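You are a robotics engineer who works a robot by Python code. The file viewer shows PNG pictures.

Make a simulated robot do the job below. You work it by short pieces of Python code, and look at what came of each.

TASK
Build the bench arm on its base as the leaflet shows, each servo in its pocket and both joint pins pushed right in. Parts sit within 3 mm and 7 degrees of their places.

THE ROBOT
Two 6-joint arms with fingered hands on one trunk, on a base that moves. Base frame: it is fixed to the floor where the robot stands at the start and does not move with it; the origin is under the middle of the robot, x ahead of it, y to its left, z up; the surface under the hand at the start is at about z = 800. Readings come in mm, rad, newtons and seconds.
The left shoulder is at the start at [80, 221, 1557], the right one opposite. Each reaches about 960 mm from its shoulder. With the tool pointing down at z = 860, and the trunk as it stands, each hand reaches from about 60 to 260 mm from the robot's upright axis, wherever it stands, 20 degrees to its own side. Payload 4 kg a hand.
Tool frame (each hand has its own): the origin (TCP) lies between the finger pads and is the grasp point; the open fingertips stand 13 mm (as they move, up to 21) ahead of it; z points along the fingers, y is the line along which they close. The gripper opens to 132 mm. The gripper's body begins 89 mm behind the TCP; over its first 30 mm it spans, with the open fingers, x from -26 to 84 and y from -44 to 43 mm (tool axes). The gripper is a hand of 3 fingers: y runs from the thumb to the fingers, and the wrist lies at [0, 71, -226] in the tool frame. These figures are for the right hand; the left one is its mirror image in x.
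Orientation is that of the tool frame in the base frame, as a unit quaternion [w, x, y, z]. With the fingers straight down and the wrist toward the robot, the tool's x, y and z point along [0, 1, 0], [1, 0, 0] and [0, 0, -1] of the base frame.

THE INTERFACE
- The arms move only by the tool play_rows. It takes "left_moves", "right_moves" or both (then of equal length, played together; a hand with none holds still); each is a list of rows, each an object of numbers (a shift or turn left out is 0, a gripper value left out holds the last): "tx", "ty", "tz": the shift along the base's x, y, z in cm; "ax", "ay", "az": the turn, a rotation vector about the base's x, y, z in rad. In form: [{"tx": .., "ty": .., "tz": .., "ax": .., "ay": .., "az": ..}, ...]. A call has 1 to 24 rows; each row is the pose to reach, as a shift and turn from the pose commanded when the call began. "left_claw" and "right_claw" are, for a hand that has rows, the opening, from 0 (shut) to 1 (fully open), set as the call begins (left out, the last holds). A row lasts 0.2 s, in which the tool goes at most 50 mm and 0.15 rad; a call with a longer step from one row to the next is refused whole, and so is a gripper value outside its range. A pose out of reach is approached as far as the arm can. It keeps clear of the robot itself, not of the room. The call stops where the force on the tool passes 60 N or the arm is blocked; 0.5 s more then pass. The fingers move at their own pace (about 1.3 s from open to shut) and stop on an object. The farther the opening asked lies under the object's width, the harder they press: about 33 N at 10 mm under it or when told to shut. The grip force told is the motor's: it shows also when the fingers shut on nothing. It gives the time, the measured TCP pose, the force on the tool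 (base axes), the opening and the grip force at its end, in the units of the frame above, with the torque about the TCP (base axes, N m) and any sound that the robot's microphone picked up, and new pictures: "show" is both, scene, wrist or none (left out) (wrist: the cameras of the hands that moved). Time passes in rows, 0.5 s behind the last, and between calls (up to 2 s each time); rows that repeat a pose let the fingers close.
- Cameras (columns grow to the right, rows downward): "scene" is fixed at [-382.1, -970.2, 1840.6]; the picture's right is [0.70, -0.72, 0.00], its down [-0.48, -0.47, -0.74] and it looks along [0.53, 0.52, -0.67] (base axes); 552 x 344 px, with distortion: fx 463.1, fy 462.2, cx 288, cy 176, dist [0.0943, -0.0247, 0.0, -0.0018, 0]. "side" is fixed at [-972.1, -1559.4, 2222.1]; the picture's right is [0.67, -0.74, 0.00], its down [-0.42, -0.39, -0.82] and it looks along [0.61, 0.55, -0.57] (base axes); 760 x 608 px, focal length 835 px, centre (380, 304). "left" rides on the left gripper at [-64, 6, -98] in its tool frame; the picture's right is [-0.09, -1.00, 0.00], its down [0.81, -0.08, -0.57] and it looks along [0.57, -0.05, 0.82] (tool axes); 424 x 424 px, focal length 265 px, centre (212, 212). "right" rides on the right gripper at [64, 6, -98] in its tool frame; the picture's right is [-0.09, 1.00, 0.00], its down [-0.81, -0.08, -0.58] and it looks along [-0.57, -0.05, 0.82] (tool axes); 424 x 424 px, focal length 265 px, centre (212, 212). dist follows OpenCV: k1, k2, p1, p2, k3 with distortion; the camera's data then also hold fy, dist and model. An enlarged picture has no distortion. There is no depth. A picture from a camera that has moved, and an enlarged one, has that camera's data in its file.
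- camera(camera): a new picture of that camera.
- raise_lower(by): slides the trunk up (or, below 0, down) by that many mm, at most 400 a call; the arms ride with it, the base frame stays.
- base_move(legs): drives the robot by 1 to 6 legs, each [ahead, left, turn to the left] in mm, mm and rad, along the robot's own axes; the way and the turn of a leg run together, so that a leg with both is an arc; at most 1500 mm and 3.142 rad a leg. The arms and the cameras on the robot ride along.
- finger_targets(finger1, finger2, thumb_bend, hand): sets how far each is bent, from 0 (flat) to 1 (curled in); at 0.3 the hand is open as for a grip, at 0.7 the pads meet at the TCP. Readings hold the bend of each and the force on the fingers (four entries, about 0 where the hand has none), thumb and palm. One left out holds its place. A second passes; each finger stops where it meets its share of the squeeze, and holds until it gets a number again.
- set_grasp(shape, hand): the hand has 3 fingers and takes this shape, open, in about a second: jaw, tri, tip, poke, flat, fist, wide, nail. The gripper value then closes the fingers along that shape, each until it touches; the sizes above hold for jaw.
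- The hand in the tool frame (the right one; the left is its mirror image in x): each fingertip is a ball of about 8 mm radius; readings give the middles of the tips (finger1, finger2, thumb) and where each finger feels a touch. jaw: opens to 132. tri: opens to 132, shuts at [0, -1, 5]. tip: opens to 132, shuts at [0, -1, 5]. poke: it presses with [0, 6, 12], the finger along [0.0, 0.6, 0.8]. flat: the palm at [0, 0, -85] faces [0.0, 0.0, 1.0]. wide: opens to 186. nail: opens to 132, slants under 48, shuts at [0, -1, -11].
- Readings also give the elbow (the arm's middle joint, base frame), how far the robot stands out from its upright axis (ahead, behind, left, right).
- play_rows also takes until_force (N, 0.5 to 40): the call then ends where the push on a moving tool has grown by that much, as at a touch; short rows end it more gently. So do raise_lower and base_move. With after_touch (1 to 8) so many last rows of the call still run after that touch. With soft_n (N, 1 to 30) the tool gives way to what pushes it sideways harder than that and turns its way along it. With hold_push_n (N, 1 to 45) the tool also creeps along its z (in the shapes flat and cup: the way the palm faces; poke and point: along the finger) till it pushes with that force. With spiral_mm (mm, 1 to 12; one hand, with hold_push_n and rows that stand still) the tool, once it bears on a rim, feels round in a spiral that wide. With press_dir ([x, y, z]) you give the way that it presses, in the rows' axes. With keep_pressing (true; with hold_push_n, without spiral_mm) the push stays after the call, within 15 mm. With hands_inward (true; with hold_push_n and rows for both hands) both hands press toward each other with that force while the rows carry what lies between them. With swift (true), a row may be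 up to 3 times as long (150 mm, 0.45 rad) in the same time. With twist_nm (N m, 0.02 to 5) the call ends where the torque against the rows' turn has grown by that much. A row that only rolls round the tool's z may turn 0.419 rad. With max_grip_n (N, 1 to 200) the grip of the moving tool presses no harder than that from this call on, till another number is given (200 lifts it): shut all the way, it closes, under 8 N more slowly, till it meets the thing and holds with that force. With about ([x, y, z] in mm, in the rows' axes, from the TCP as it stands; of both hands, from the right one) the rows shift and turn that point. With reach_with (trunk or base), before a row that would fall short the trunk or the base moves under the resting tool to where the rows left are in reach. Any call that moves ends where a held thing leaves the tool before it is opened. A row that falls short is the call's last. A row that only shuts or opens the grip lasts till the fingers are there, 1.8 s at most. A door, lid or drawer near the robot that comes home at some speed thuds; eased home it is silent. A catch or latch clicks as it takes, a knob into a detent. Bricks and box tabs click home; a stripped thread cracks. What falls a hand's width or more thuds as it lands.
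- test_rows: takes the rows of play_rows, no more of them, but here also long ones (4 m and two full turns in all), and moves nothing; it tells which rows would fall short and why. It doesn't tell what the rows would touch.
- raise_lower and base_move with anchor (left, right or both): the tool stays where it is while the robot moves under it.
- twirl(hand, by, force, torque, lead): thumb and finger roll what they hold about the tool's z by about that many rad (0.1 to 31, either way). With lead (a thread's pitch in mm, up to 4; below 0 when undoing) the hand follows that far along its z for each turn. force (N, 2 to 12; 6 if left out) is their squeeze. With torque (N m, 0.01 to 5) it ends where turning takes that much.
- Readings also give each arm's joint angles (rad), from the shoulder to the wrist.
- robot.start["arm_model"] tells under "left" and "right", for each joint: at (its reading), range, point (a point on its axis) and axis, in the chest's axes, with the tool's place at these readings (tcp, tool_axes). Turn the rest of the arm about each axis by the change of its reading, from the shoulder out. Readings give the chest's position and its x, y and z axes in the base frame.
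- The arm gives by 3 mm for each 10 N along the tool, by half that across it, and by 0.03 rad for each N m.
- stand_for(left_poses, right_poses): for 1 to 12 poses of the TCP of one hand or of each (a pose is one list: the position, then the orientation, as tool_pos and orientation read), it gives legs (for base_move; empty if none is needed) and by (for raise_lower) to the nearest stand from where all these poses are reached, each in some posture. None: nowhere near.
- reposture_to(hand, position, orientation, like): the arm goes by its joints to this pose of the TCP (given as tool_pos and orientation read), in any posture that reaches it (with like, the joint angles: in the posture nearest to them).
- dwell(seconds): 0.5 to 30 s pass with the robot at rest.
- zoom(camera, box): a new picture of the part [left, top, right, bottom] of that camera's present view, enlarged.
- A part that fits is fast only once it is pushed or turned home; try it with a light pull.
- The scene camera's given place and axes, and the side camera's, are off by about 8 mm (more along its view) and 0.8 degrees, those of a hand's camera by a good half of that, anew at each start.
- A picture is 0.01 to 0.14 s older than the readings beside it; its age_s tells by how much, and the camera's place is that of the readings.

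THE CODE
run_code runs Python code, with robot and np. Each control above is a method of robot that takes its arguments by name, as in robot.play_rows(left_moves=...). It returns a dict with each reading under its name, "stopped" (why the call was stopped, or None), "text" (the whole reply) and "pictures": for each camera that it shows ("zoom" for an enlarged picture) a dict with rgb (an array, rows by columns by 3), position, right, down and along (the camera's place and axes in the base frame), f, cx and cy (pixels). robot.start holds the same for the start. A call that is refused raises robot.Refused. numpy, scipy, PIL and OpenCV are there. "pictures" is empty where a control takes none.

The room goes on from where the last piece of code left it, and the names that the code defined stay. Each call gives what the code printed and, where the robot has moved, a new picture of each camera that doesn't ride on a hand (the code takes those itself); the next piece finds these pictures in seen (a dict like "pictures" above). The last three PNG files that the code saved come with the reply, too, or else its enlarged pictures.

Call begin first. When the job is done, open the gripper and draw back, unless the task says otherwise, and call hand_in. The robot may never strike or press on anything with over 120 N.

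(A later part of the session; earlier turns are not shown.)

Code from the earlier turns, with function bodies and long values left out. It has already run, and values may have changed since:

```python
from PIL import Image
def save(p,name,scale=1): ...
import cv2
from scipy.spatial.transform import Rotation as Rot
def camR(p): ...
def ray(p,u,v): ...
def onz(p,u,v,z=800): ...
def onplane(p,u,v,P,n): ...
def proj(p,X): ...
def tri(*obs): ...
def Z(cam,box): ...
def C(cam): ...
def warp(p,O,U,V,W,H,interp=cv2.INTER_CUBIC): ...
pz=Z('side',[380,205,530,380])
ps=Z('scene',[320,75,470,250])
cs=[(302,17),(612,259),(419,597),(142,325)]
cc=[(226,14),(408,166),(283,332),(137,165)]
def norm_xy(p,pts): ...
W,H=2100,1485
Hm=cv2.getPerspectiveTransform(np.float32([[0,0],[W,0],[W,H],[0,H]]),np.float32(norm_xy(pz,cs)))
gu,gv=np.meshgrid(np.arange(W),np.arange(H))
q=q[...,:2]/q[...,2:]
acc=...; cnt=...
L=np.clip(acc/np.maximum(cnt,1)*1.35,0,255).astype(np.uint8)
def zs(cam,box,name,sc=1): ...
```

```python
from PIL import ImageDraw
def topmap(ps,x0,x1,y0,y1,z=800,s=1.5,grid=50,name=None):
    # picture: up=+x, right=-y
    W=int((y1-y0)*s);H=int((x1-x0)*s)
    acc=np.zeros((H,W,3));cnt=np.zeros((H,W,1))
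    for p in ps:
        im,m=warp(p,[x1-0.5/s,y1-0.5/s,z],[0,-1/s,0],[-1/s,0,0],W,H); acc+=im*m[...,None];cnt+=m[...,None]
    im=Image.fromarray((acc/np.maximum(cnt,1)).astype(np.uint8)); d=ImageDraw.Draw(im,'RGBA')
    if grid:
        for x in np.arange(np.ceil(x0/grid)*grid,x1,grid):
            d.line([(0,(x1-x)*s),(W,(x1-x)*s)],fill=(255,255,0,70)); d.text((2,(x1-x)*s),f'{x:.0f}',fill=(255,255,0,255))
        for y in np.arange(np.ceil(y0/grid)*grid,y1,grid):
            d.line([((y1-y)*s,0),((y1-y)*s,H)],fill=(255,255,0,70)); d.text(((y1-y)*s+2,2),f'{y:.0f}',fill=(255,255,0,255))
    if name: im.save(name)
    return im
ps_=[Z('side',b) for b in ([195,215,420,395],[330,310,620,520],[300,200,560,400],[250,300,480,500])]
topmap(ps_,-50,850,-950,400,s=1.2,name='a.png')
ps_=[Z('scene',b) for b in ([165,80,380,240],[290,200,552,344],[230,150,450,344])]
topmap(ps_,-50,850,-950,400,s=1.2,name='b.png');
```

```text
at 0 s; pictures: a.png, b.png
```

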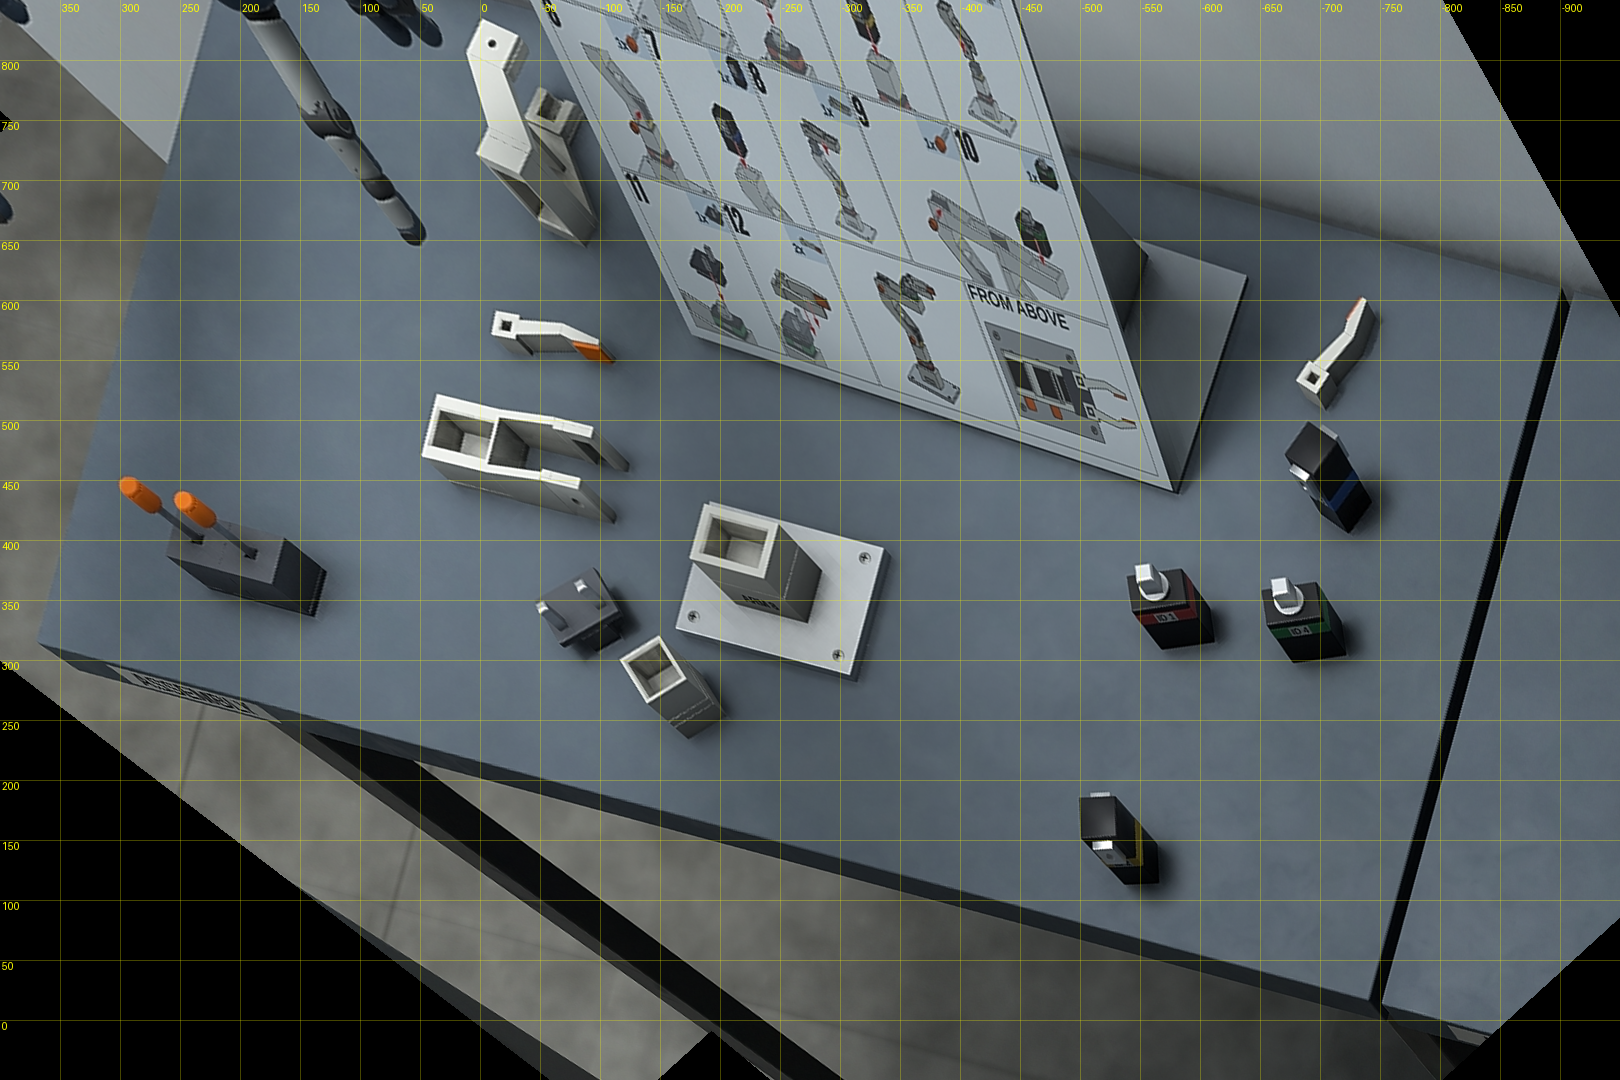

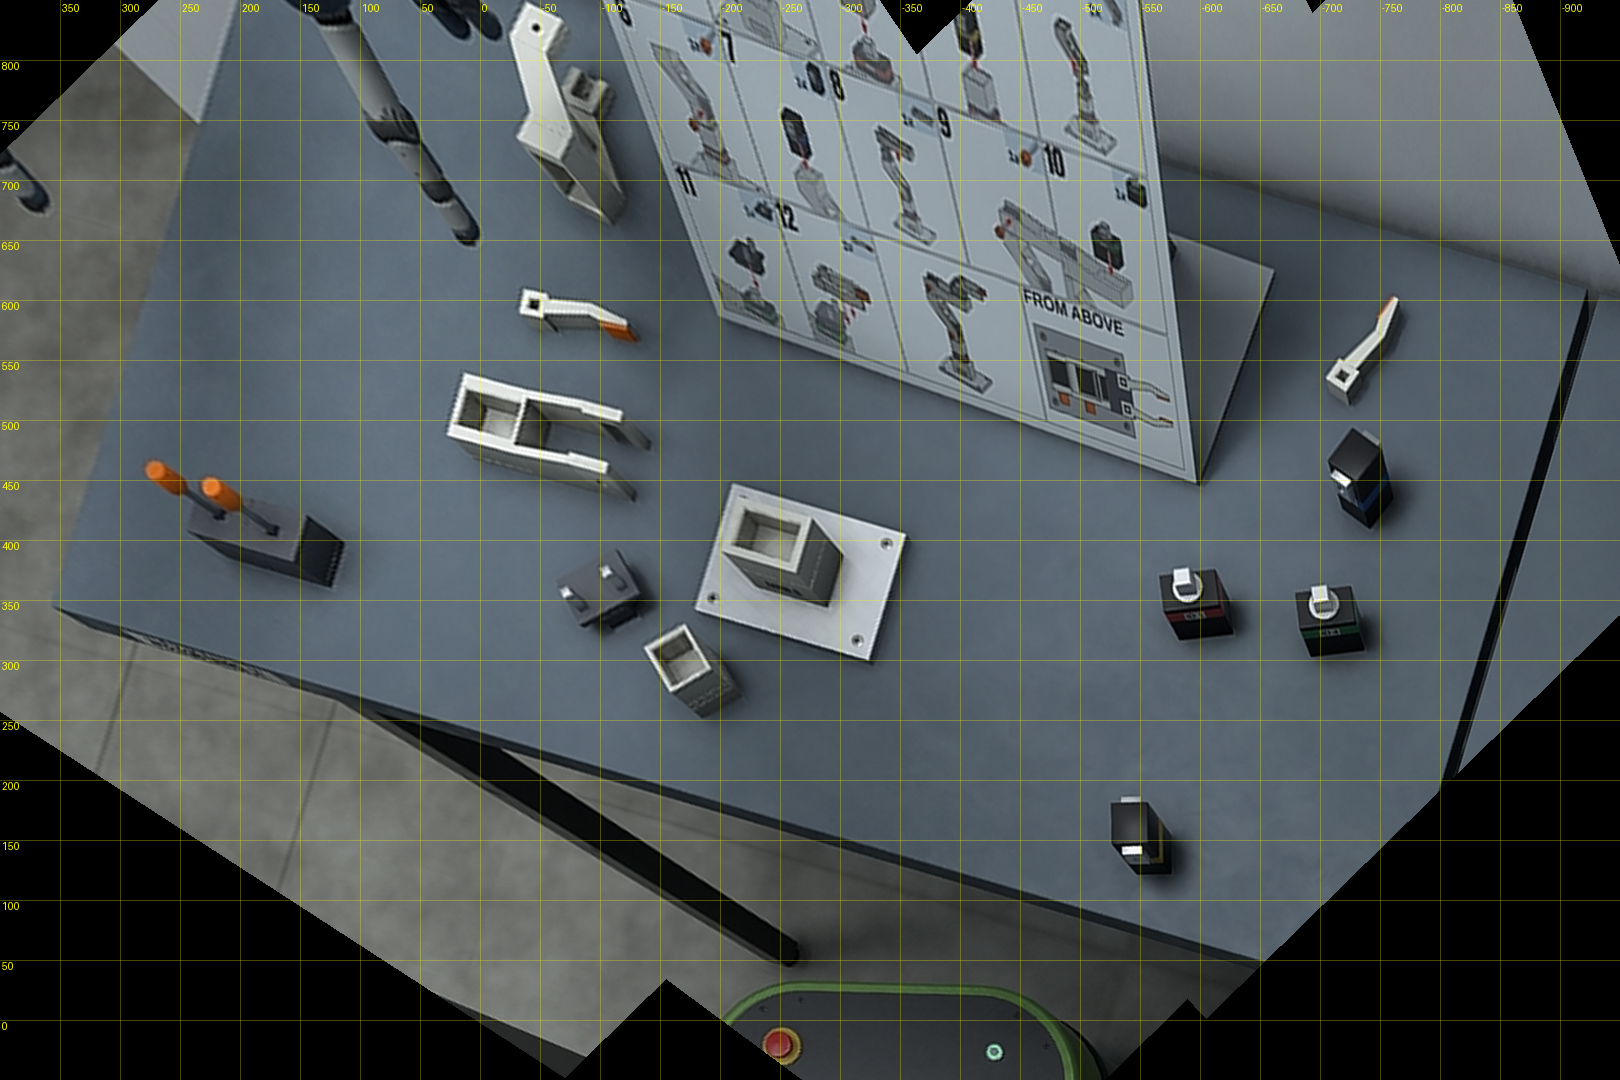

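```python
AM=robot.start['arm_model']
S=dict(robot.start)
def q2R(q): return Rot.from_quat([q[1],q[2],q[3],q[0]]).as_matrix()
def R2q(R):
    q=Rot.from_matrix(R).as_quat(); return [float(q[3]),float(q[0]),float(q[1]),float(q[2])]
def rv(v): return Rot.from_rotvec(np.array(v,float)).as_matrix()
def Rz(deg): return rv([0,0,np.radians(deg)])
def Rx(deg): return rv([np.radians(deg),0,0])
def Ry(deg): return rv([0,np.radians(deg),0])
R0=np.array([[0,1,0],[1,0,0],[0,0,-1.]]).T
def fk_chest(h,q):
    m=AM[h]; R=np.eye(3); t=np.zeros(3); pts=[]; axs=[]
    for i in range(7):
        a=np.array(m['axis'][i]); p=np.array(m['point'][i])
        pts.append(R@p+t); axs.append(R@a)
        if np.linalg.norm(a)<.5: continue
        Ri=rv(a/np.linalg.norm(a)*(q[i]-m['at'][i])); t=R@(p-Ri@p)+t; R=R@Ri
    T=np.array(m['tool_axes']).T
    u,_,vt=np.linalg.svd(T); T=u@vt
    return R@np.array(m['tcp'])+t, R@T, np.array(pts), np.array(axs)
def chest(S=None):
    S=S or globals()['S']; return np.array(S['chest position']), np.array(S['chest axes']).T
def fk(h,q,ch=None):
    c,Rc=ch or chest(); p,R,pts,axs=fk_chest(h,q); return Rc@p+c,Rc@R,pts@Rc.T+c
for h in('left','right'):
    p,R,pts=fk(h,S[h+'_joint angles']); print(p,S[h+'_tool_pos']); print(R); print(q2R(S[h+'_orientation'])); print(pts)
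r=robot.dwell(seconds=0.5); print(r['text']); print(r['right_tool_pos'],r['right_orientation'])
```

```text
[597.32 220.52 943.8 ] [600.5, 221.6, 940.8]
[[ 0.  1.  0.]
 [ 1.  0.  0.]
 [ 0.  0. -1.]]
[[ 0.  1. -0.]
 [ 1.  0.  0.]
 [ 0. -0. -1.]]
[[  79.66  220.53 1660.47]
 [  79.7   220.5  1556.87]
 [ 150.39  220.47 1469.32]
 [ 344.74  220.52 1288.91]
 [ 441.82  220.5  1225.67]
 [ 667.53  220.48 1169.59]
 [ 622.66  220.57 1115.83]]
[580.55 -92.21 945.05] [585.0, -92.4, 943.1]
[[-0.  1.  0.]
 [ 1.  0.  0.]
 [ 0.  0. -1.]]
[[-0.  1. -0.]
 [ 1. -0. -0.]
 [-0. -0. -1.]]
[[  79.66 -221.17 1660.41]
 [  79.7  -221.2  1556.81]
 [ 147.21 -205.87 1468.18]
 [ 333.99 -163.69 1284.67]
 [ 429.69 -142.13 1223.08]
 [ 650.8   -92.19 1170.79]
 [ 605.9   -92.24 1117.06]]
time: 0.5
left_tool_pos: [600.2, 221.2, 940.4]
left_orientation: [-0.001, 0.707, 0.707, -0.001]
left_wrist_force: [0.2, -1.2, 0.4]
left_mean force: [0.54, 0.22, -0.55]
left_wrist_torque: [-0.01, 0.01, 0.01]
left_gripper_width: 132.0
left_gripper_force: 0.0
left_shape: jaw
left_bend: [0.3, 0.3, 0.3]
left_finger forces: [0.0, 0.0, 0.1, 0.1, 0.0, 0.1]
left_fingertips: [[-12.2, 73.3, 4.7], [12.4, 74.7, 4.8], [0.7, -74.6, 3.5]]
left_joint angles: [0.0, 0.681, 0.0, 0.644, 0.0, -2.021, 0.0]
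left_elbow: [346.8, 222.0, 1289.2]
right_tool_pos: [584.7, -92.7, 942.9]
right_orientation: [0.0, 0.707, 0.707, -0.001]
right_wrist_force: [0.0, -0.9, -0.3]
right_mean force: [-0.19, 0.15, -0.33]
right_wrist_torque: [0.01, -0.01, -0.03]
right_gripper_width: 131.9
right_gripper_force: 0.0
right_shape: jaw
right_bend: [0.3, 0.3, 0.3]
right_finger forces: [0.0, 0.0, 0.0, 0.0, 0.0, 0.0]
right_fingertips: [[12.3, 73.4, 5.3], [-12.1, 74.5, 5.4], [1.0, -74.6, 4.5]]
right_joint angles: [-0.222, 0.663, 0.0, 0.681, 0.157, -2.023, 0.239]
right_elbow: [333.5, -163.7, 1285.1]
trunk travel left (down, up): [-809.0, 31.0]
robot x, y, heading: [0.1, -2.2, 0.0]
stands out: [727.0, 290.0, 293.0, 306.0]
chest position: [5.2, 0.2, 1556.7]
chest axes: [[1.0, 0.0, -0.0035], [0.0, 1.0, -0.0003], [0.0035, 0.0003, 1.0]]
[584.7, -92.7, 942.9] [0.0, 0.707, 0.707, -0.001]
at 1 s; pictures: scene, side
```

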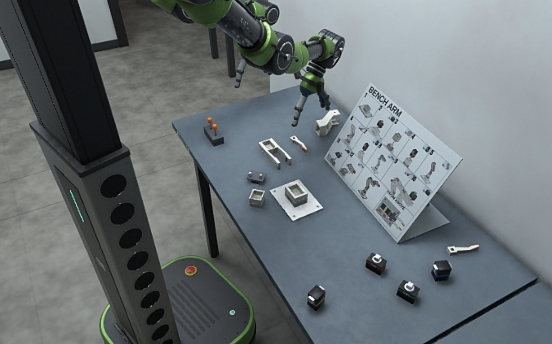

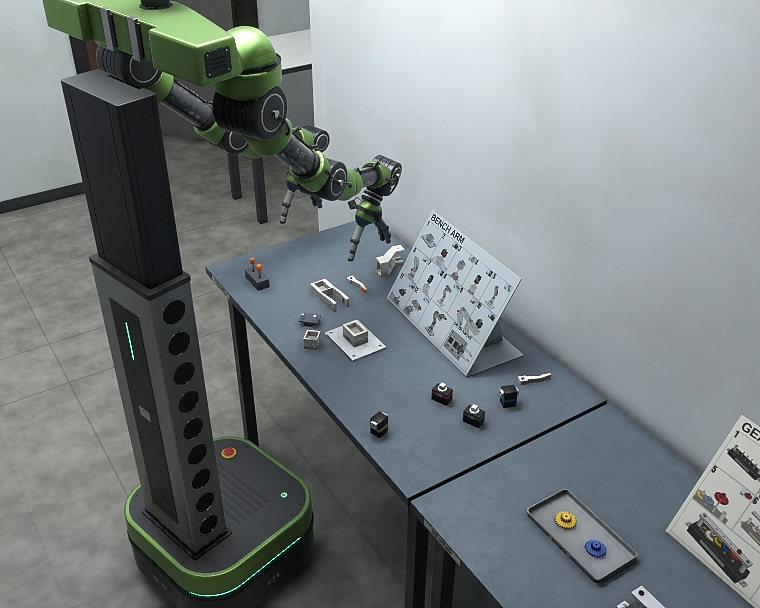

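```python
J=[0,1,3,4,5,6]
def ik(h,p,R,q0,ch=None,iters=60,clip=False):
    c,Rc=ch or chest(); pt=Rc.T@(np.array(p,float)-c); Rt=Rc.T@R; q=np.array(q0,float).copy()
    for it in range(iters):
        pp,RR,pts,axs=fk_chest(h,q)
        e=np.r_[(pt-pp)/300, Rot.from_matrix(Rt@RR.T).as_rotvec()]
        if np.linalg.norm(e)<1e-4: return q,True
        Jm=np.array([np.r_[np.cross(axs[i],pp-pts[i])/300,axs[i]] for i in J]).T
        dq=Jm.T@np.linalg.solve(Jm@Jm.T+1e-4*np.eye(6),e); n=np.abs(dq).max()
        if n>.5: dq*=.5/n
        q[J]+=dq
    return q,False
def margin(h,q):
    rg=np.array(AM[h]['range']); return min(min(q[i]-rg[i,0],rg[i,1]-q[i]) for i in J)
# analytic IK (spherical wrist)
def _prep(h):
    q0=np.zeros(7); p,R,pts,axs=fk_chest(h,q0)
    W=pts[5].copy()
    return dict(p=p,R=R,pts=pts,axs=axs,W=W,wt=R.T@(W-p))
KP={h:_prep(h) for h in('left','right')}
for h in KP: print(KP[h]['pts'],KP[h]['axs'],KP[h]['wt'],KP[h]['R'])
```

```text
[[  74.1   220.3   104.1 ]
 [  74.5   220.3     0.5 ]
 [  74.91  220.31 -112.03]
 [ 113.78  220.43 -374.34]
 [  76.23  220.45 -483.94]
 [  77.1   220.5  -716.51]
 [  77.38  220.6  -786.53]] [[-0. -0.  1.]
 [ 0. -1. -0.]
 [ 0.  0.  0.]
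 [ 0. -1. -0.]
 [-0. -0.  1.]
 [-0. -1. -0.]
 [-0. -0.  1.]] [  -0.01   70.74 -225.61] [[ 0.    0.76  0.65]
 [ 1.   -0.    0.  ]
 [ 0.    0.65 -0.76]]
[[  74.1  -221.4   103.9 ]
 [  74.49 -221.41    0.3 ]
 [  74.9  -221.29 -112.15]
 [ 113.79 -221.18 -374.51]
 [  76.21 -221.18 -484.07]
 [  77.05 -221.06 -716.7 ]
 [  77.28 -221.05 -786.72]] [[ 0.  0. -1.]
 [-0. -1. -0.]
 [ 0.  0.  0.]
 [-0. -1. -0.]
 [ 0.  0. -1.]
 [ 0. -1. -0.]
 [ 0.  0. -1.]] [   0.06   70.73 -225.58] [[-0.    0.76  0.65]
 [ 1.   -0.    0.  ]
 [ 0.    0.65 -0.76]]
at 1 s; pictures: none, as the robot has not moved
```

```python
def wrap(a): return (a+np.pi)%(2*np.pi)-np.pi
def _rz(a): c,s=np.cos(a),np.sin(a); return np.array([[c,-s,0],[s,c,0],[0,0,1]])
def _ry(a): c,s=np.cos(a),np.sin(a); return np.array([[c,0,s],[0,1,0],[-s,0,c]])
def aik(h,p,R,ch=None):
    c,Rc=ch or chest(); pt=Rc.T@(np.array(p,float)-c); Rt=Rc.T@R; K=KP[h]; s=1 if h=='left' else -1
    d=pt+Rt@K['wt']-K['pts'][1]
    u=np.array([39.3,-374.8]); f=np.array([-36.7,-342.2]); lu,lf=np.linalg.norm(u),np.linalg.norm(f)
    D=np.linalg.norm(d); cs=(D*D-lu*lu-lf*lf)/(2*lu*lf)
    if abs(cs)>1: return []
    q3=np.arccos(cs)+np.arctan2(u[1],u[0])-np.arctan2(f[1],f[0])
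    w=u+np.array([[np.cos(q3),-np.sin(q3)],[np.sin(q3),np.cos(q3)]])@f
    out=[]
    for sg in(1,-1):
        a=np.arctan2(sg*d[1],sg*d[0]); r=sg*np.hypot(d[0],d[1])
        q1=wrap(np.arctan2(d[2],r)-np.arctan2(w[1],w[0]))
        M=(_rz(a)@_ry(-(q1+q3))).T@Rt@K['R'].T
        b=np.arccos(np.clip(M[2,2],-1,1)); al=np.arctan2(M[1,2],M[0,2]); ga=np.arctan2(M[2,1],-M[2,0])
        for (al_,b_,ga_) in((al,b,ga),(al+np.pi,-b,ga+np.pi)):
            out.append(np.array([s*a,q1,0,q3,s*wrap(al_),-b_,s*wrap(ga_)]))
    return out
def best(h,p,R,ch=None):
    sol=aik(h,p,R,ch)
    if not sol: return None,-9
    # elbow straight margin is at 0.21
    ms=[min(margin(h,q),q[3]-0.3) for q in sol]; i=int(np.argmax(ms)); return sol[i],ms[i]
print(aik('right',S['right_tool_pos'],q2R(S['right_orientation'])))
def mkch(x,y,hd,z): return (np.array([x,y,z])+Rz(hd)@[5,0,0],Rz(hd))
def scan(h,p,ch,Rf=lambda a:Rz(a)@R0,rng=range(-180,180,15)):
    s=''
    for a in rng:
        sol=aik(h,p,Rf(a),ch); t=''
        for k,q in enumerate(sol):
            if margin(h,q)>0.05 and q[3]>0.35: t+='AB'[int(q[5]>0)] if k<2 else 'cd'[int(q[5]>0)]
        s+=f'{t or ".":>5}'
    return s
hdr=' '*22+''.join(f'{a:5d}' for a in range(-180,180,15))
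P={'base850':(365,-255,850),'base1050':(375,-215,1050),'red':(335,-595,830),'green':(320,-700,830),'yellow':(135,-555,840),'blue':(440,-730,840),'fing2':(560,-735,810),'turret':(270,-185,830),'palm':(345,-110,820),'fore':(470,-50,820),'fing1':(570,-70,810),'upper':(680,-80,840),'pins':(390,170,860)}
for z in(1557,1400):
  for h in('right','left'):
    print(h,z);print(hdr)
    for k,p in P.items(): print(f'{k:22}'+scan(h,p,mkch(0,0,0,z)))
```

```text
135 -120 -105  -90  -75  -60  -45  -30  -15    0   15   30   45   60   75   90  105  120  135  150  165
base850                   A   AB   AB   AB   AB   AB   AB   AB   AB    .    .    .    .    .    .   AB   AB   AB   AB   AB   AB   AB   AB    A
base1050                  .    A   AB   AB   AB   AB    .    .    .    .    .    .    .    .    .    .    .    .    .   AB   AB   AB   AB    A
red                      AB   AB   AB   AB   AB   AB    A    .    .    .    .   AB   AB   AB   AB   AB   AB   AB   AB   AB    .    A   AB   AB
green                    AB    .    .    .    .    .    .    .    .    .    .    .    .    .    .    .   AB   AB   AB    A    .   AB   AB   AB
yellow                   AB   AB   AB   AB   AB    .    .    .    .   AB   AB   AB   AB   AB   AB   AB   AB   AB    A    A   AB   AB   AB   AB
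blue                      .    .    .    .    .    .    .    .    .    .    .    .    .    .    .    .    .    .    .    .    .    .    .    .
fing2                     .    .    .    .    .    .    .    .    .    .    .    .    .    .    .    .    .    .    .    .    .    .    .    .
turret                   AB    A   AB   AB   AB   AB   AB   AB   AB   AB   AB    A    .    .    .    A   AB   AB   AB   AB   AB   AB   AB   AB
palm                     AB    A    A   AB   AB   AB   AB   AB   AB   AB   AB   AB    A    .    .    A   AB   AB   AB   AB   AB   AB   AB   AB
fore                     AB    A    A   AB   AB   AB   AB   AB   AB   AB   AB   AB    A    A    A    A   AB   AB   AB   AB   AB   AB   AB   AB
fing1                    AB    .   AB   AB   AB   AB    .    .    .    .    .    .    .    .    .    .    .    .    .    .    .   AB   AB   AB
upper                     .    .    .    .    .    .    .    .    .    .    .    .    .    .    .    .    .    .    .    .    .    .    .    .
pins                     AB   AB   AB    A    A   AB   AB   AB   AB   AB   AB   AB    .    .    .    .    .    .    .    .   AB   AB   AB   AB
left 1557
                       -180 -165 -150 -135 -120 -105  -90  -75  -60  -45  -30  -15    0   15   30   45   60   75   90  105  120  135  150  165
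base850                  AB    .    .    .    .    .    .    .    .    .    .    .    .    .    .    .   AB   AB   AB   AB    .   AB   AB   AB
base1050                 AB   AB   AB   AB    .    .    .    .    .    .    .    .    .    .   AB   AB   AB   AB   AB    A    .    A   AB   AB
red                       .    .    .    .    .    .    .    .    .    .    .    .    .    .    .    .    .    .    .    .    .    .    .    .
green                     .    .    .    .    .    .    .    .    .    .    .    .    .    .    .    .    .    .    .    .    .    .    .    .
yellow                    .    .    .    .    .    .    .    .    .    .    .    .    .    .    .    .    .    .    .    .    .    .    .    .
blue                      .    .    .    .    .    .    .    .    .    .    .    .    .    .    .    .    .    .    .    .    .    .    .    .
fing2                     .    .    .    .    .    .    .    .    .    .    .    .    .    .    .    .    .    .    .    .    .    .    .    .
turret                   AB   AB   AB   AB   AB   AB    A    .    .    A   AB   AB   AB   AB   AB   AB   AB   AB   AB    A    .   AB   AB   AB
palm                     AB   AB   AB   AB   AB   AB   AB    A    A    A    A   AB   AB   AB   AB   AB   AB   AB   AB   AB    A    A   AB   AB
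fore                     AB   AB   AB   AB   AB   AB    .    .    .    .    .    .    .    .    .   AB   AB   AB   AB   AB   AB    A    .   AB
fing1                     .    .    .    .    .    .    .    .    .    .    .    .    .    .    .    .    .    .    .    .    .    .    .    .
upper                     .    .    .    .    .    .    .    .    .    .    .    .    .    .    .    .    .    .    .    .    .    .    .    .
pins                      A   AB   AB   AB   AB   AB   AB   AB   AB    .    .    .    .    .    .   AB   AB   AB   AB   AB   AB   AB   AB    A
right 1400
                       -180 -165 -150 -135 -120 -105  -90  -75  -60  -45  -30  -15    0   15   30   45   60   75   90  105  120  135  150  165
base850                   .   AB   AB   AB   AB   AB    .    .    .    .    .    .    .    .    .    .    .    .   AB   AB   AB   AB   AB    A
base1050                  .    .    .    .    .    .    .    .    .    .    .    .    .    .    .    .    .    .    .    .    .    .    .    .
red                      AB   AB   AB   AB    .    .    .    .    .    .    .    .    .    .   AB   AB   AB   AB   AB    A    .    A   AB   AB
green                    AB   AB   AB   AB   AB    .    .    .    .    .    .    .   AB   AB   AB   AB   AB   AB   AB    A    .    A   AB   AB
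yellow                   AB   AB    .    .    .    .    .    .    .    .    .    .    .   AB   AB   AB   AB   AB    A    .    A   AB   AB   AB
blue                     AB   AB   AB    .    .    .    .    .    .    .    .    .    .    .   AB   AB   AB   AB   AB    A    .    A   AB   AB
fing2                     .    .    .    .    .    .    .    .    .    .    .    .    .    .    .    .    .    .    .    .    .    .    .    .
turret                    A    .   AB   AB   AB   AB   AB   AB    .    .    .    .    .    .    .    .    .    .    .   AB   AB   AB   AB   AB
palm                     AB    A    A   AB   AB   AB   AB   AB   AB    .    .    .    .    .    .    .    .    .    .   AB   AB   AB   AB   AB
fore                     AB    A    .    A   AB   AB   AB   AB   AB    .    .    .    .    .    .    .    .    .    .   AB   AB   AB   AB   AB
fing1                     A    .    A   AB   AB   AB   AB   AB   AB   AB    .    .    .    .    .    .    .   AB   AB   AB   AB   AB   AB   AB
upper                     A    .    A   AB   AB   AB   AB   AB    .    .    .    .    .    .    .    .    .    .    .   AB   AB   AB   AB   AB
pins                     AB   AB    A    .    .    A   AB   AB   AB   AB   AB    .    .    .    .    .    .    .    .    .    .   AB   AB   AB
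left 1400
                       -180 -165 -150 -135 -120 -105  -90  -75  -60  -45  -30  -15    0   15   30   45   60   75   90  105  120  135  150  165
base850                  AB   AB   AB   AB   AB    .    .    .    .    .    .    .   AB   AB   AB   AB   AB   AB   AB    A    .    A   AB   AB
base1050                 AB   AB    .    .    .    .    .    .    .    .    .    .    .    .    .    .   AB   AB   AB    A    .    .    A   AB
red                       .    .    .    .    .    .    .    .    .    .    .    .    .    .    .    .    .    .    .    .    .    .    .    .
green                     .    .    .    .    .    .    .    .    .    .    .    .    .    .    .    .    .    .    .    .    .    .    .    .
yellow                    .    .    .    .    .    .    .    .    .    .    .    .    .    .    .    .    .    .    .    .    .    .    .    .
blue                      .    .    .    .    .    .    .    .    .    .    .    .    .    .    .    .    .    .    .    .    .    .    .    .
fing2                     .    .    .    .    .    .    .    .    .    .    .    .    .    .    .    .    .    .    .    .    .    .    .    .
turret                   AB   AB   AB    .    .    .    .    .    .    .    .    .    .   AB   AB   AB   AB   AB   AB    A    .    A   AB   AB
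palm                     AB   AB   AB   AB    .    .    .    .    .    .    .    .    .    .   AB   AB   AB   AB   AB   AB    A    .    A   AB
fore                     AB   AB   AB   AB   AB   AB    .    .    .    .    .    .    .    .    .   AB   AB   AB   AB   AB   AB    A    .    A
fing1                    AB   AB   AB   AB   AB   AB   AB    .    .    .    .    .    .    .   AB   AB   AB   AB   AB   AB   AB    A    .    A
upper                    AB   AB   AB    .    .    .    .    .    .    .    .    .    .    .    .    .    .    .    .   AB   AB    A    .    A
pins                      A   AB   AB   AB   AB   AB    .    .    .    .    .    .    .    .    .    .    .    .   AB   AB   AB   AB    A    .
at 1 s; pictures: none, as the robot has not moved
```

```python
import time
def pnp(p,obj,pts):
    K=np.array([[p['f'],0,p['cx']],[0,p['f'],p['cy']],[0,0,1]])
    ok,r,t=cv2.solvePnP(np.array(obj,float),np.array(pts,float),K,None,flags=cv2.SOLVEPNP_IPPE)
    Xc=np.array(obj)@cv2.Rodrigues(r)[0].T+t.ravel()
    return Xc@camR(p)+p['position']
ob=[[0,0,0],[420,0,0],[420,297,0],[0,297,0]]
print(pnp(pz,ob,cs)); print(pnp(ps,ob,cc))
# leaflet's left edge in the first right-hand picture
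pr=C('right'); print(onz(pr,418/2,398/2,800), onz(pr,730/2,455/2,800), onz(pr,325/2,757/2,800))
print(onz(pr,141/2,458/2,806),onz(pr,165/2,596/2,806))
```

```text
[[ 696.04 -239.92 1072.35]
 [ 563.98 -638.62 1074.63]
 [ 420.1  -592.43  818.93]
 [ 552.16 -193.73  816.65]]
[[ 719.04 -254.33 1067.11]
 [ 581.23 -651.06 1069.07]
 [ 439.68 -603.18  812.4 ]
 [ 577.49 -206.45  810.45]]
[ 572.64 -179.46  800.  ] [ 748.63 -234.78  800.  ] [ 437.9  -594.52  800.  ]
[ 412.41 -201.48  806.  ] [ 379.39 -323.68  806.  ]
at 1 s; pictures: none, as the robot has not moved
```

```python
S=dict(r)
def upd(r):
    global S
    for k,v in r.items():
        if k not in('pictures','text'): S[k]=v
    S['_last']=r
    return r
def pose(h): return np.array(S[h+'_tool_pos'],float), q2R(S[h+'_orientation'])
def qj(h): return np.array(S[h+'_joint angles'],float)
def yawof(R): return np.degrees(np.arctan2(R[1,1],R[0,1]))
def st(h):
    p,R=pose(h); print(h,'pos',p,'yaw %.1f'%yawof(R),'z',np.round(R[:,2],3).tolist(),'F',S[h+'_wrist_force'],'T',S[h+'_wrist_torque'],'w',S[h+'_gripper_width'],'gf',S[h+'_gripper_force'],'q',qj(h),'stop',S.get('stopped'),'chestz',S['chest position'][2])
# obstacle points
def gridpts(A,B,Cc,n=22,m=16):
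    A,B,Cc=map(np.array,(A,B,Cc)); u,v=np.meshgrid(np.linspace(0,1,n),np.linspace(0,1,m)); return A+u.reshape(-1,1)*(B-A)+v.reshape(-1,1)*(Cc-A)
def boxpts(c,hx,hy,z0,z1,yaw=0,step=10):
    g=np.stack(np.meshgrid(np.linspace(-hx,hx,int(2*hx/step)+2),np.linspace(-hy,hy,int(2*hy/step)+2),np.linspace(z0,z1,int((z1-z0)/step)+2)),-1).reshape(-1,3)
    return g@Rz(yaw).T+[c[0],c[1],0]
OBS={'leaf':np.vstack([gridpts((573,-180,800),(438,-590,800),(715,-228,1062)),gridpts((573,-180,800),(438,-590,800),(749,-235,800))]),
     'asm':boxpts((365,-255),22,32,800,850,-15),'pins':boxpts((385,170),20,50,800,885,-15),'upper':boxpts((705,-70),60,50,800,860),
     'wall':gridpts((985,600,800),(560,-1050,800),(985,600,1500),60,20)}
def handspheres(h,w=132):
    s=1 if h=='right' else -1; a=w/2+8; L=[]
    for t in np.linspace(0,1,6):
        yy=a*(1-t)+max(35,min(a,60))*t if t<1 else 35; zz=5-95*t
        bulge=np.sin(np.pi*t)*max(0,55-a)*0.6
        L+=[(12,yy+bulge,zz,8+5*t),(-12,yy+bulge,zz,8+5*t),(0,-yy-bulge,zz,8+5*t)]
    L+=[(0,0,-115,42),(s*64,6,-105,25),(s*50,6,-125,30),(0,15,-160,48),(0,45,-195,48),(0,71,-226,58)]
    return np.array(L,float)
def clearance(h,p,R,q=None,ch=None,w=132,skip=()):
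    Hs=handspheres(h,w); c=Hs[:,:3]@R.T+p; rad=Hs[:,3]
    if q is not None:
        _,_,pts=fk(h,q,ch); t=np.linspace(0,1,8)[:,None]
        c=np.vstack([c,pts[3]*(1-t)+pts[5]*t,pts[1]*(1-t)+pts[3]*t]); rad=np.r_[rad,[55]*8,[65]*8]
    out={'table':float((c[:,2]-rad).min()-800)}
    for k,P_ in OBS.items():
        if k in skip: continue
        out[k]=float((np.linalg.norm(c[:,None]-P_[None],axis=2)-rad[:,None]).min())
    return out
def near(h,p,R,q,ch=None):
    sol=aik(h,p,R,ch)
    if not sol: return None
    return min(sol,key=lambda s:np.abs(s-q).sum())
def linpath(p0,R0_,p1,R1,smm=40,srad=0.12,n=None):
    w=Rot.from_matrix(R1@R0_.T).as_rotvec()
    n=n or max(1,int(np.ceil(max(np.linalg.norm(p1-p0)/smm,np.linalg.norm(w)/srad))))
    return [(p0+(p1-p0)*t,rv(w*t)@R0_) for t in np.arange(1,n+1)/n]
def jpath(h,q1,p1,R1,smm=40,srad=0.12):
    p0,R0_=pose(h); q0=qj(h); ts=np.linspace(0,1,400); pa,Ra,_=fk(h,q0); pb,Rb,_=fk(h,q1)
    out=[];lp,lR=p0,R0_
    for t in ts[1:]:
        p,R,_=fk(h,q0+(q1-q0)*t); p=p+(p0-pa)*(1-t)+(p1-pb)*t
        if t==1: out.append((np.array(p1,float),R1)); break
        if np.linalg.norm(p-lp)>smm*.9 or Rot.from_matrix(R@lR.T).magnitude()>srad*.9: out.append((p,R)); lp,lR=p,R
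    return out
def check(h,path,w=None,skip=(),verbose=True):
    q=qj(h); mn={}; mm=9; jump=0; w=S[h+'_gripper_width'] if w is None else w
    for p,R in path:
        q2=near(h,p,R,q)
        if q2 is None: print('unreachable',p); return None
        jump=max(jump,np.abs(q2-q).max()); q=q2; mm=min(mm,margin(h,q),q[3]-0.25)
        for k,v in clearance(h,p,R,q,w=w,skip=skip).items(): mn[k]=min(mn.get(k,1e9),v)
    if verbose: print('path n',len(path),'margin %.2f jump %.2f'%(mm,jump),'qend',q,{k:int(v) for k,v in mn.items()})
    return mm,jump,mn
def mkrows(p0,R0_,path):
    rows=[]
    for p,R in path:
        d=(p-p0)/10; w=Rot.from_matrix(R@R0_.T).as_rotvec()
        rows.append(dict(tx=float(d[0]),ty=float(d[1]),tz=float(d[2]),ax=float(w[0]),ay=float(w[1]),az=float(w[2])))
    return rows
def play(h,path,chunk=20,**kw):
    for i in range(0,len(path),chunk):
        p0,R0_=pose(h) if i==0 else path[i-1]
        r=upd(robot.play_rows(**{h+'_moves':mkrows(p0,R0_,path[i:i+chunk])},**kw))
        if r['stopped']: print('STOPPED',r['stopped']); return r
    return r
def lin(h,p=None,R=None,smm=40,srad=0.12,chk=True,minc=5,skip=(),hold=0,**kw):
    p0,R0_=pose(h); p=p0 if p is None else np.array(p,float); R=R0_ if R is None else R
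    path=linpath(p0,R0_,p,R,smm,srad)
    if chk:
        c=check(h,path,skip=skip,verbose=False)
        if c is None or c[0]<0.0 or c[1]>0.8 or min(v for k,v in c[2].items() if k not in skip)<minc: raise Exception('bad path '+str(c))
    return play(h,path+[path[-1]]*hold,**kw)
def jgo(h,p,R,q=None,dry=False,minc=15,skip=(),**kw):
    p=np.array(p,float)
    if q is None:
        sol=[s for s in aik(h,p,R) if margin(h,s)>0.02]
        if not sol: raise Exception('no ik')
        q=min(sol,key=lambda s:np.abs(s-qj(h)).sum())
    path=jpath(h,q,p,R); c=check(h,path,skip=skip)
    if dry: return path
    if c is None or c[0]<-0.03 or c[1]>0.8 or min(v for k,v in c[2].items() if k not in skip)<minc: raise Exception('bad path')
    return play(h,path,**kw)
def DN(yaw): return Rz(yaw)@R0
for y in(-120,-105,90,120):
    try: pth=jgo('right',(400,-200,980),DN(y),dry=True); print(y,np.array([p for p,R in pth])[::3].round().tolist())
    except Exception as e: print(y,e)
```

```text
path n 20 margin 0.04 jump 0.09 qend [ 0.14 -0.25  0.    1.99  0.65 -1.46  1.98] {'table': 80, 'leaf': 2, 'asm': 97, 'pins': 241, 'upper': 61, 'wall': 94}
-120 [[586.0, -104.0, 935.0], [579.0, -139.0, 918.0], [559.0, -169.0, 912.0], [529.0, -193.0, 914.0], [492.0, -207.0, 924.0], [451.0, -210.0, 942.0], [410.0, -203.0, 971.0]]
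path n 18 margin 0.03 jump 0.09 qend [ 0.15 -0.2   0.    1.95  0.7  -1.64  1.77] {'table': 90, 'leaf': 7, 'asm': 103, 'pins': 240, 'upper': 61, 'wall': 93}
-105 [[584.0, -105.0, 935.0], [573.0, -140.0, 921.0], [548.0, -170.0, 917.0], [512.0, -193.0, 922.0], [468.0, -204.0, 938.0], [419.0, -204.0, 966.0]]
path n 15 margin 0.02 jump 0.12 qend [-0.28 -0.13  0.    1.88 -0.71 -1.89 -1.48] {'table': 93, 'leaf': 97, 'asm': 84, 'pins': 217, 'upper': 61, 'wall': 99}
90 [[583.0, -94.0, 936.0], [568.0, -102.0, 923.0], [539.0, -115.0, 922.0], [495.0, -137.0, 932.0], [440.0, -171.0, 956.0]]
path n 20 margin 0.03 jump 0.11 qend [-0.28 -0.23  0.    1.97 -0.68 -1.55 -1.87] {'table': 76, 'leaf': 100, 'asm': 93, 'pins': 189, 'upper': 60, 'wall': 98}
120 [[585.0, -91.0, 935.0], [580.0, -89.0, 919.0], [562.0, -90.0, 913.0], [533.0, -99.0, 915.0], [496.0, -117.0, 924.0], [455.0, -146.0, 941.0], [414.0, -185.0, 968.0]]
at 1 s; pictures: none, as the robot has not moved
```

```python
jgo('right',(400,-170,980),DN(100)); st('right')
jgo('right',(300,-240,940),DN(90)); st('right')
p=C('right'); save(p,'a.png',2); print({k:v for k,v in p.items() if k!='rgb'})
P_,R_=pose('right'); print(R_.T@(p['position']-P_), (camR(p)@R_).round(4).tolist())
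```

```text
path n 17 margin 0.02 jump 0.11 qend [-0.37 -0.13  0.    1.89 -0.72 -1.84 -1.54] {'table': 91, 'leaf': 101, 'asm': 91, 'pins': 184, 'upper': 61, 'wall': 100}
right pos [ 396.4 -171.4  979.7] yaw 100.0 z [0.002, 0.002, -1.0] F [0.5, -0.1, 0.7] T [0.0, 0.02, 0.0] w 131.9 gf 0.1 q [-0.38 -0.15  0.    1.91 -0.71 -1.84 -1.54] stop None chestz 1556.7
path n 4 margin 0.21 jump 0.08 qend [-0.23 -0.41  0.    2.   -0.69 -1.73 -1.4 ] {'table': 127, 'leaf': 206, 'asm': 86, 'pins': 239, 'upper': 281, 'wall': 354}
right pos [ 298.3 -238.7  939.9] yaw 90.0 z [-0.002, 0.0, -1.0] F [-0.2, -0.2, 0.7] T [0.0, -0.01, -0.04] w 131.9 gf 0.1 q [-0.24 -0.42  0.    2.01 -0.69 -1.74 -1.39] stop None chestz 1556.7
{'position': array([ 236.3, -231.5, 1037.7]), 'right': array([ 0.09,  1.  , -0.  ]), 'down': array([ 0.82, -0.07,  0.57]), 'along': array([ 0.57, -0.05, -0.82]), 'f': 264.7, 'cx': 212.0, 'cy': 212.0, 'age_s': 0.024}
[ 62.2    7.2  -97.68] [[-0.0919, 0.9957, 0.0008], [-0.8149, -0.0747, -0.5749], [-0.5724, -0.0535, 0.8183]]
at 6 s; pictures: scene, side, a.png
```

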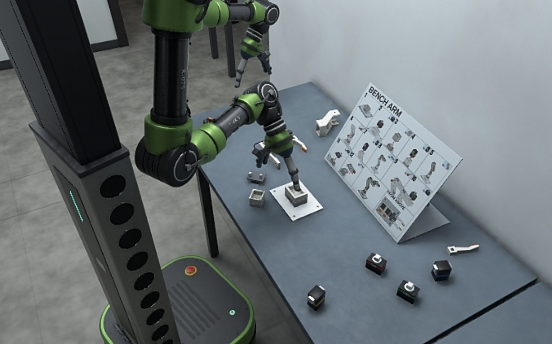

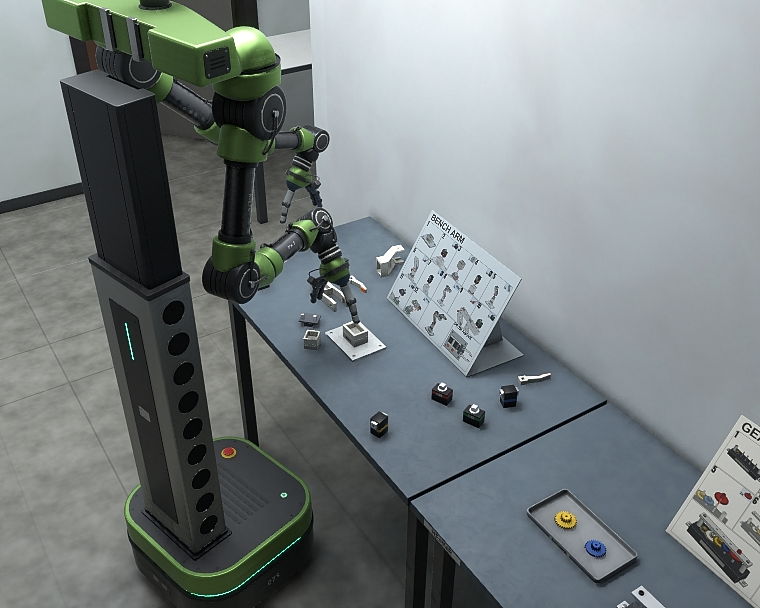

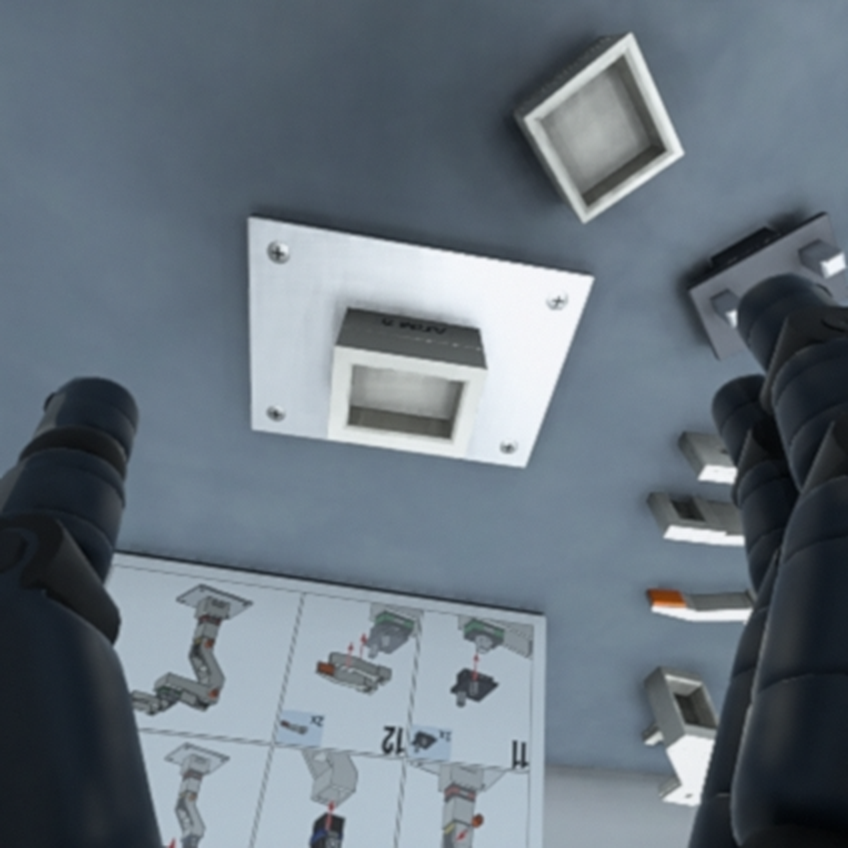

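```python
def zat(cam,X,size=71,p=None):
    p=p or C(cam); u,v=proj(p,X); h,w=p['rgb'].shape[:2]; sy=size*h/w
    l=min(max(u-size/2,0),w-size); t=min(max(v-sy/2,0),h-sy)
    return Z(cam,[l,t,l+size,t+sy])
SCR=np.array([onz(p,u/2,v/2,806) for u,v in((278,251),(557,301),(508,447),(276,412))]); print(SCR)
zz=[zat('right',X,p=p) for X in SCR]
print([ (z['rgb'].shape,z['f'],z['cx'],z['cy'],z['position'].tolist(),z['along'].tolist()) for z in zz])
save(np.hstack([z['rgb'] for z in zz]),'a.png')
zb=zat('right',(370,-255,840),110,p); save(zb,'b.png',2)
```

```text
[[ 300.48 -301.41  806.  ]
 [ 334.61 -179.46  806.  ]
 [ 417.32 -201.98  806.  ]
 [ 382.93 -323.43  806.  ]]
[((424, 424, 3), 1580.5, 647.9, 728.6, [236.3, -231.5, 1037.7], [0.5708, -0.0535, -0.8194]), ((424, 424, 3), 1580.5, -185.1, 579.3, [236.3, -231.5, 1037.7], [0.5708, -0.0535, -0.8194]), ((424, 424, 3), 1580.5, -38.8, 143.3, [236.3, -231.5, 1037.7], [0.5708, -0.0535, -0.8194]), ((424, 424, 3), 1580.5, 653.9, 247.8, [236.3, -231.5, 1037.7], [0.5708, -0.0535, -0.8194])]
at 6 s; pictures: a.png, b.png
```

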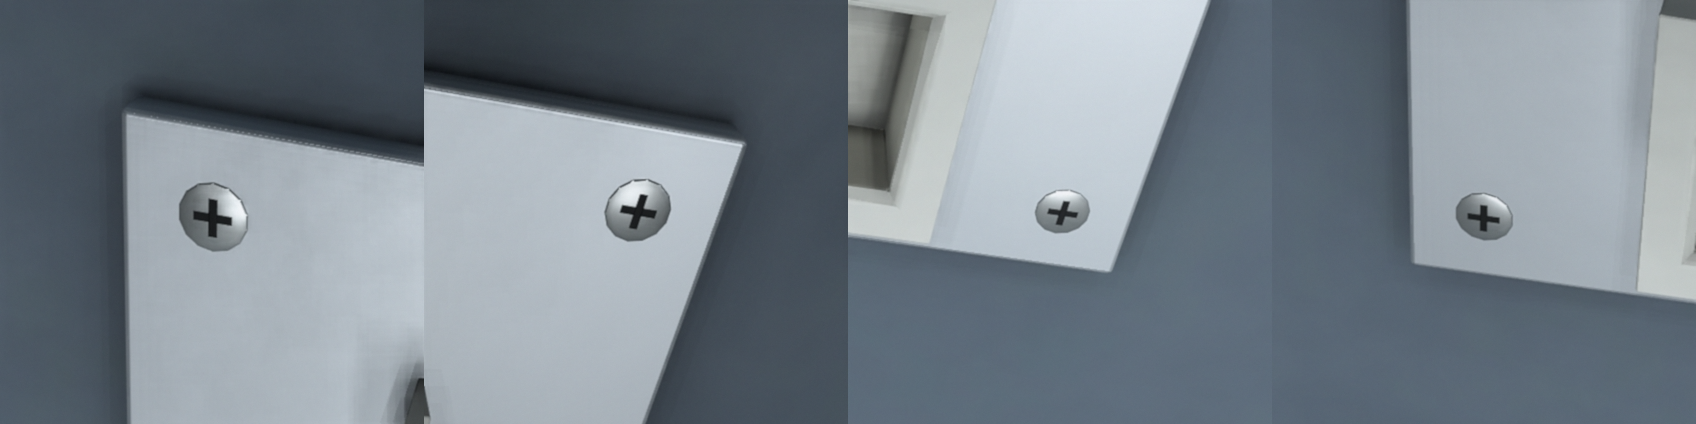

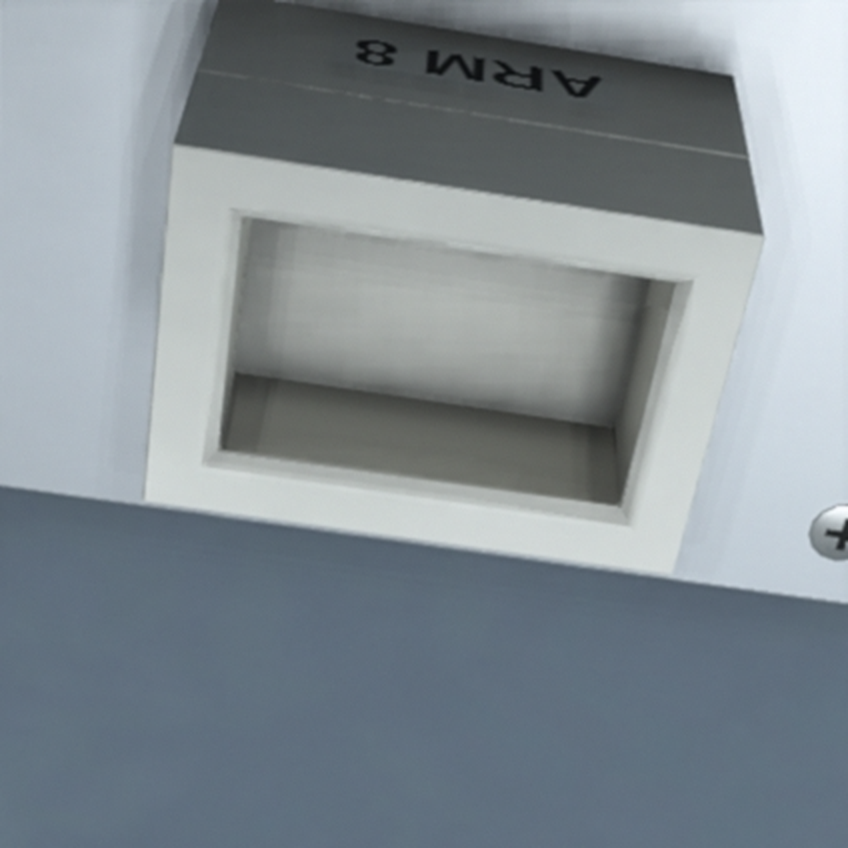

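```python
from scipy import ndimage as ndi
def find_cross(z,X,rad=4.0,search=9):
    s=8; n=int(2*search*s)
    im,m=warp(z,[X[0]-search,X[1]-search,X[2]],[1/s,0,0],[0,1/s,0],n,n)
    g=im.astype(float).mean(2); 
    if m.mean()<0.6: return None
    bg=np.percentile(g[m],70); dark=(g<0.42*bg)&m
    lab,k=ndi.label(ndi.binary_opening(dark,iterations=1)); bst=None
    for i in range(1,k+1):
        yy,xx=np.nonzero(lab==i); a=len(xx)/s/s
        if 7<a<24 and 4<np.ptp(xx)/s<8.5 and 4<np.ptp(yy)/s<8.5:
            if bst is None or a>bst[0]: bst=(a,lab==i)
    if bst is None: return None
    mk=ndi.binary_dilation(bst[1],iterations=2); lo=np.percentile(g[bst[1]],30); 
    wgt=np.clip((0.5*bg-g)/(0.5*bg-lo-0.1*bg),0,1)*mk
    yy,xx=np.mgrid[:n,:n]; c=np.array([X[0]-search+(wgt*xx).sum()/wgt.sum()/s,X[1]-search+(wgt*yy).sum()/wgt.sum()/s,X[2]])
    return proj(z,c),bst[0]
CAL={'right':[],'left':[]}
def calview(h,store=True):
    p=C(h); obs={}
    for i,X in enumerate(SCR):
        u,v=proj(p,X)
        if not(8<u<416 and 8<v<416): continue
        z=zat(h,X,p=p); f=find_cross(z,X)
        if f is not None: obs[i]=((f[0]-[z['cx'],z['cy']])/z['f'])
    d=dict(tp=pose(h)[0],tR=pose(h)[1],cp=np.array(p['position']),cR=camR(p),q=qj(h),obs=obs,ch=chest(),t=S['time'])
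    if store: CAL[h].append(d)
    print(len(obs),'screws; cam in tool',d['tR'].T@(d['cp']-d['tp']), 'tool-fk',d['tp']-fk(h,d['q'])[0])
    return d
d=calview('right')
CAMT={'right':np.array([64,6,-98.]),'left':np.array([-64,6,-98.])}
CAMA={'right':np.array([-0.5724,-0.0535,0.8183]),'left':np.array([0.5724,-0.0535,0.8183])}
def viewpose(h,X,R,dist):
    return np.array(X,float)-R@(CAMT[h]+CAMA[h]*dist)
B0=np.array([359,-252,806.])
cands=[]
for yaw,tilt,dist in[(90,0,290),(75,15,250),(110,25,260),(130,0,280),(150,15,270),(120,-12,300),(60,25,300),(100,35,280)]:
    R=DN(yaw)@Ry(tilt); pp=viewpose('right',B0,R,dist); q,m=best('right',pp,R); print(yaw,tilt,pp,R@CAMA['right'],q,m, clearance('right',pp,R,q) if q is not None else '')
```

```text
4 screws; cam in tool [ 62.2    7.2  -97.68] tool-fk [ 3.16  0.03 -1.22]
90 0 [ 257.   -242.48  945.31] [ 0.57 -0.05 -0.82] [-0.27 -0.52  0.    2.08 -0.68 -1.73 -1.35] 0.27706578745356003 {'table': 132.30700000000002, 'leaf': 285.21740642574935, 'asm': 117.0093265974336, 'pins': 303.94744277954146, 'upper': 379.5216142230005, 'wall': 450.69532894983104}
75 15 [ 313.75 -232.24  929.42] [ 0.32 -0.14 -0.94] [-0.14 -0.18  0.    1.76 -0.62 -2.02 -1.42] -0.017166939589594588 {'table': 113.48067373169124, 'leaf': 246.69193974458156, 'asm': 80.7350872033275, 'pins': 278.1874356933445, 'upper': 303.2480725730771, 'wall': 325.679863135932}
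110 25 [ 329.63 -254.27  945.85] [ 0.18  0.01 -0.98] [-0.21 -0.15  0.    1.74 -0.78 -1.81 -1.98] 0.19417240177700323 {'table': 128.25128238257332, 'leaf': 204.36352051543852, 'asm': 91.04123882635571, 'pins': 304.7340413864146, 'upper': 308.3011117356967, 'wall': 325.55524490340207}
130 0 [ 279.48 -307.    937.12] [ 0.47  0.33 -0.82] [ 0.2  -0.59  0.    2.09 -0.51 -0.98 -2.29] 0.4725121053903054 {'table': 124.12400000000002, 'leaf': 210.6856108167561, 'asm': 108.70040725423011, 'pins': 380.845157589688, 'upper': 399.0406902165194, 'wall': 389.0730806642102}
150 15 [ 323.86 -295.97  948.19] [ 0.22  0.27 -0.94] [-0.05 -0.45  0.    2.02 -0.61 -1.12 -2.52] 0.48316813914853185 {'table': 132.2519762330718, 'leaf': 174.461661798725, 'asm': 94.99337320614909, 'pins': 379.63580524855604, 'upper': 337.2376165457111, 'wall': 338.11780469724}
120 -12 [ 236.17 -311.31  927.87] [ 0.66  0.32 -0.68] [ 0.55 -0.75  0.    2.11 -0.27 -0.66 -2.41] 0.3985953846557515 {'table': 112.48506400385781, 'leaf': 246.81654383623615, 'asm': 126.37565827261386, 'pins': 388.4371358663391, 'upper': 446.44370198912316, 'wall': 437.4926125961357}
60 25 [ 333.46 -225.65  985.2 ] [ 0.12 -0.13 -0.98] [-0.03 -0.02  0.    1.72 -0.56 -2.34 -1.45] -0.3352928773058248 {'table': 167.592816588672, 'leaf': 227.1270195586685, 'asm': 129.15902025108156, 'pins': 283.456173608439, 'upper': 286.5107055089979, 'wall': 256.35593533909787}
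100 35 [ 353.84 -243.79  968.63] [ 0.01 -0.05 -1.  ] [-0.18  0.05  0.    1.54 -0.81 -2.04 -2.01] -0.030041096488297114 {'table': 149.65116587808006, 'leaf': 200.37057421368166, 'asm': 110.00154311777165, 'pins': 290.4999539628813, 'upper': 279.84448788902984, 'wall': 254.61380745055283}
at 6 s; pictures: 040_zoom.png, 041_zoom.png, 042_zoom.png
```

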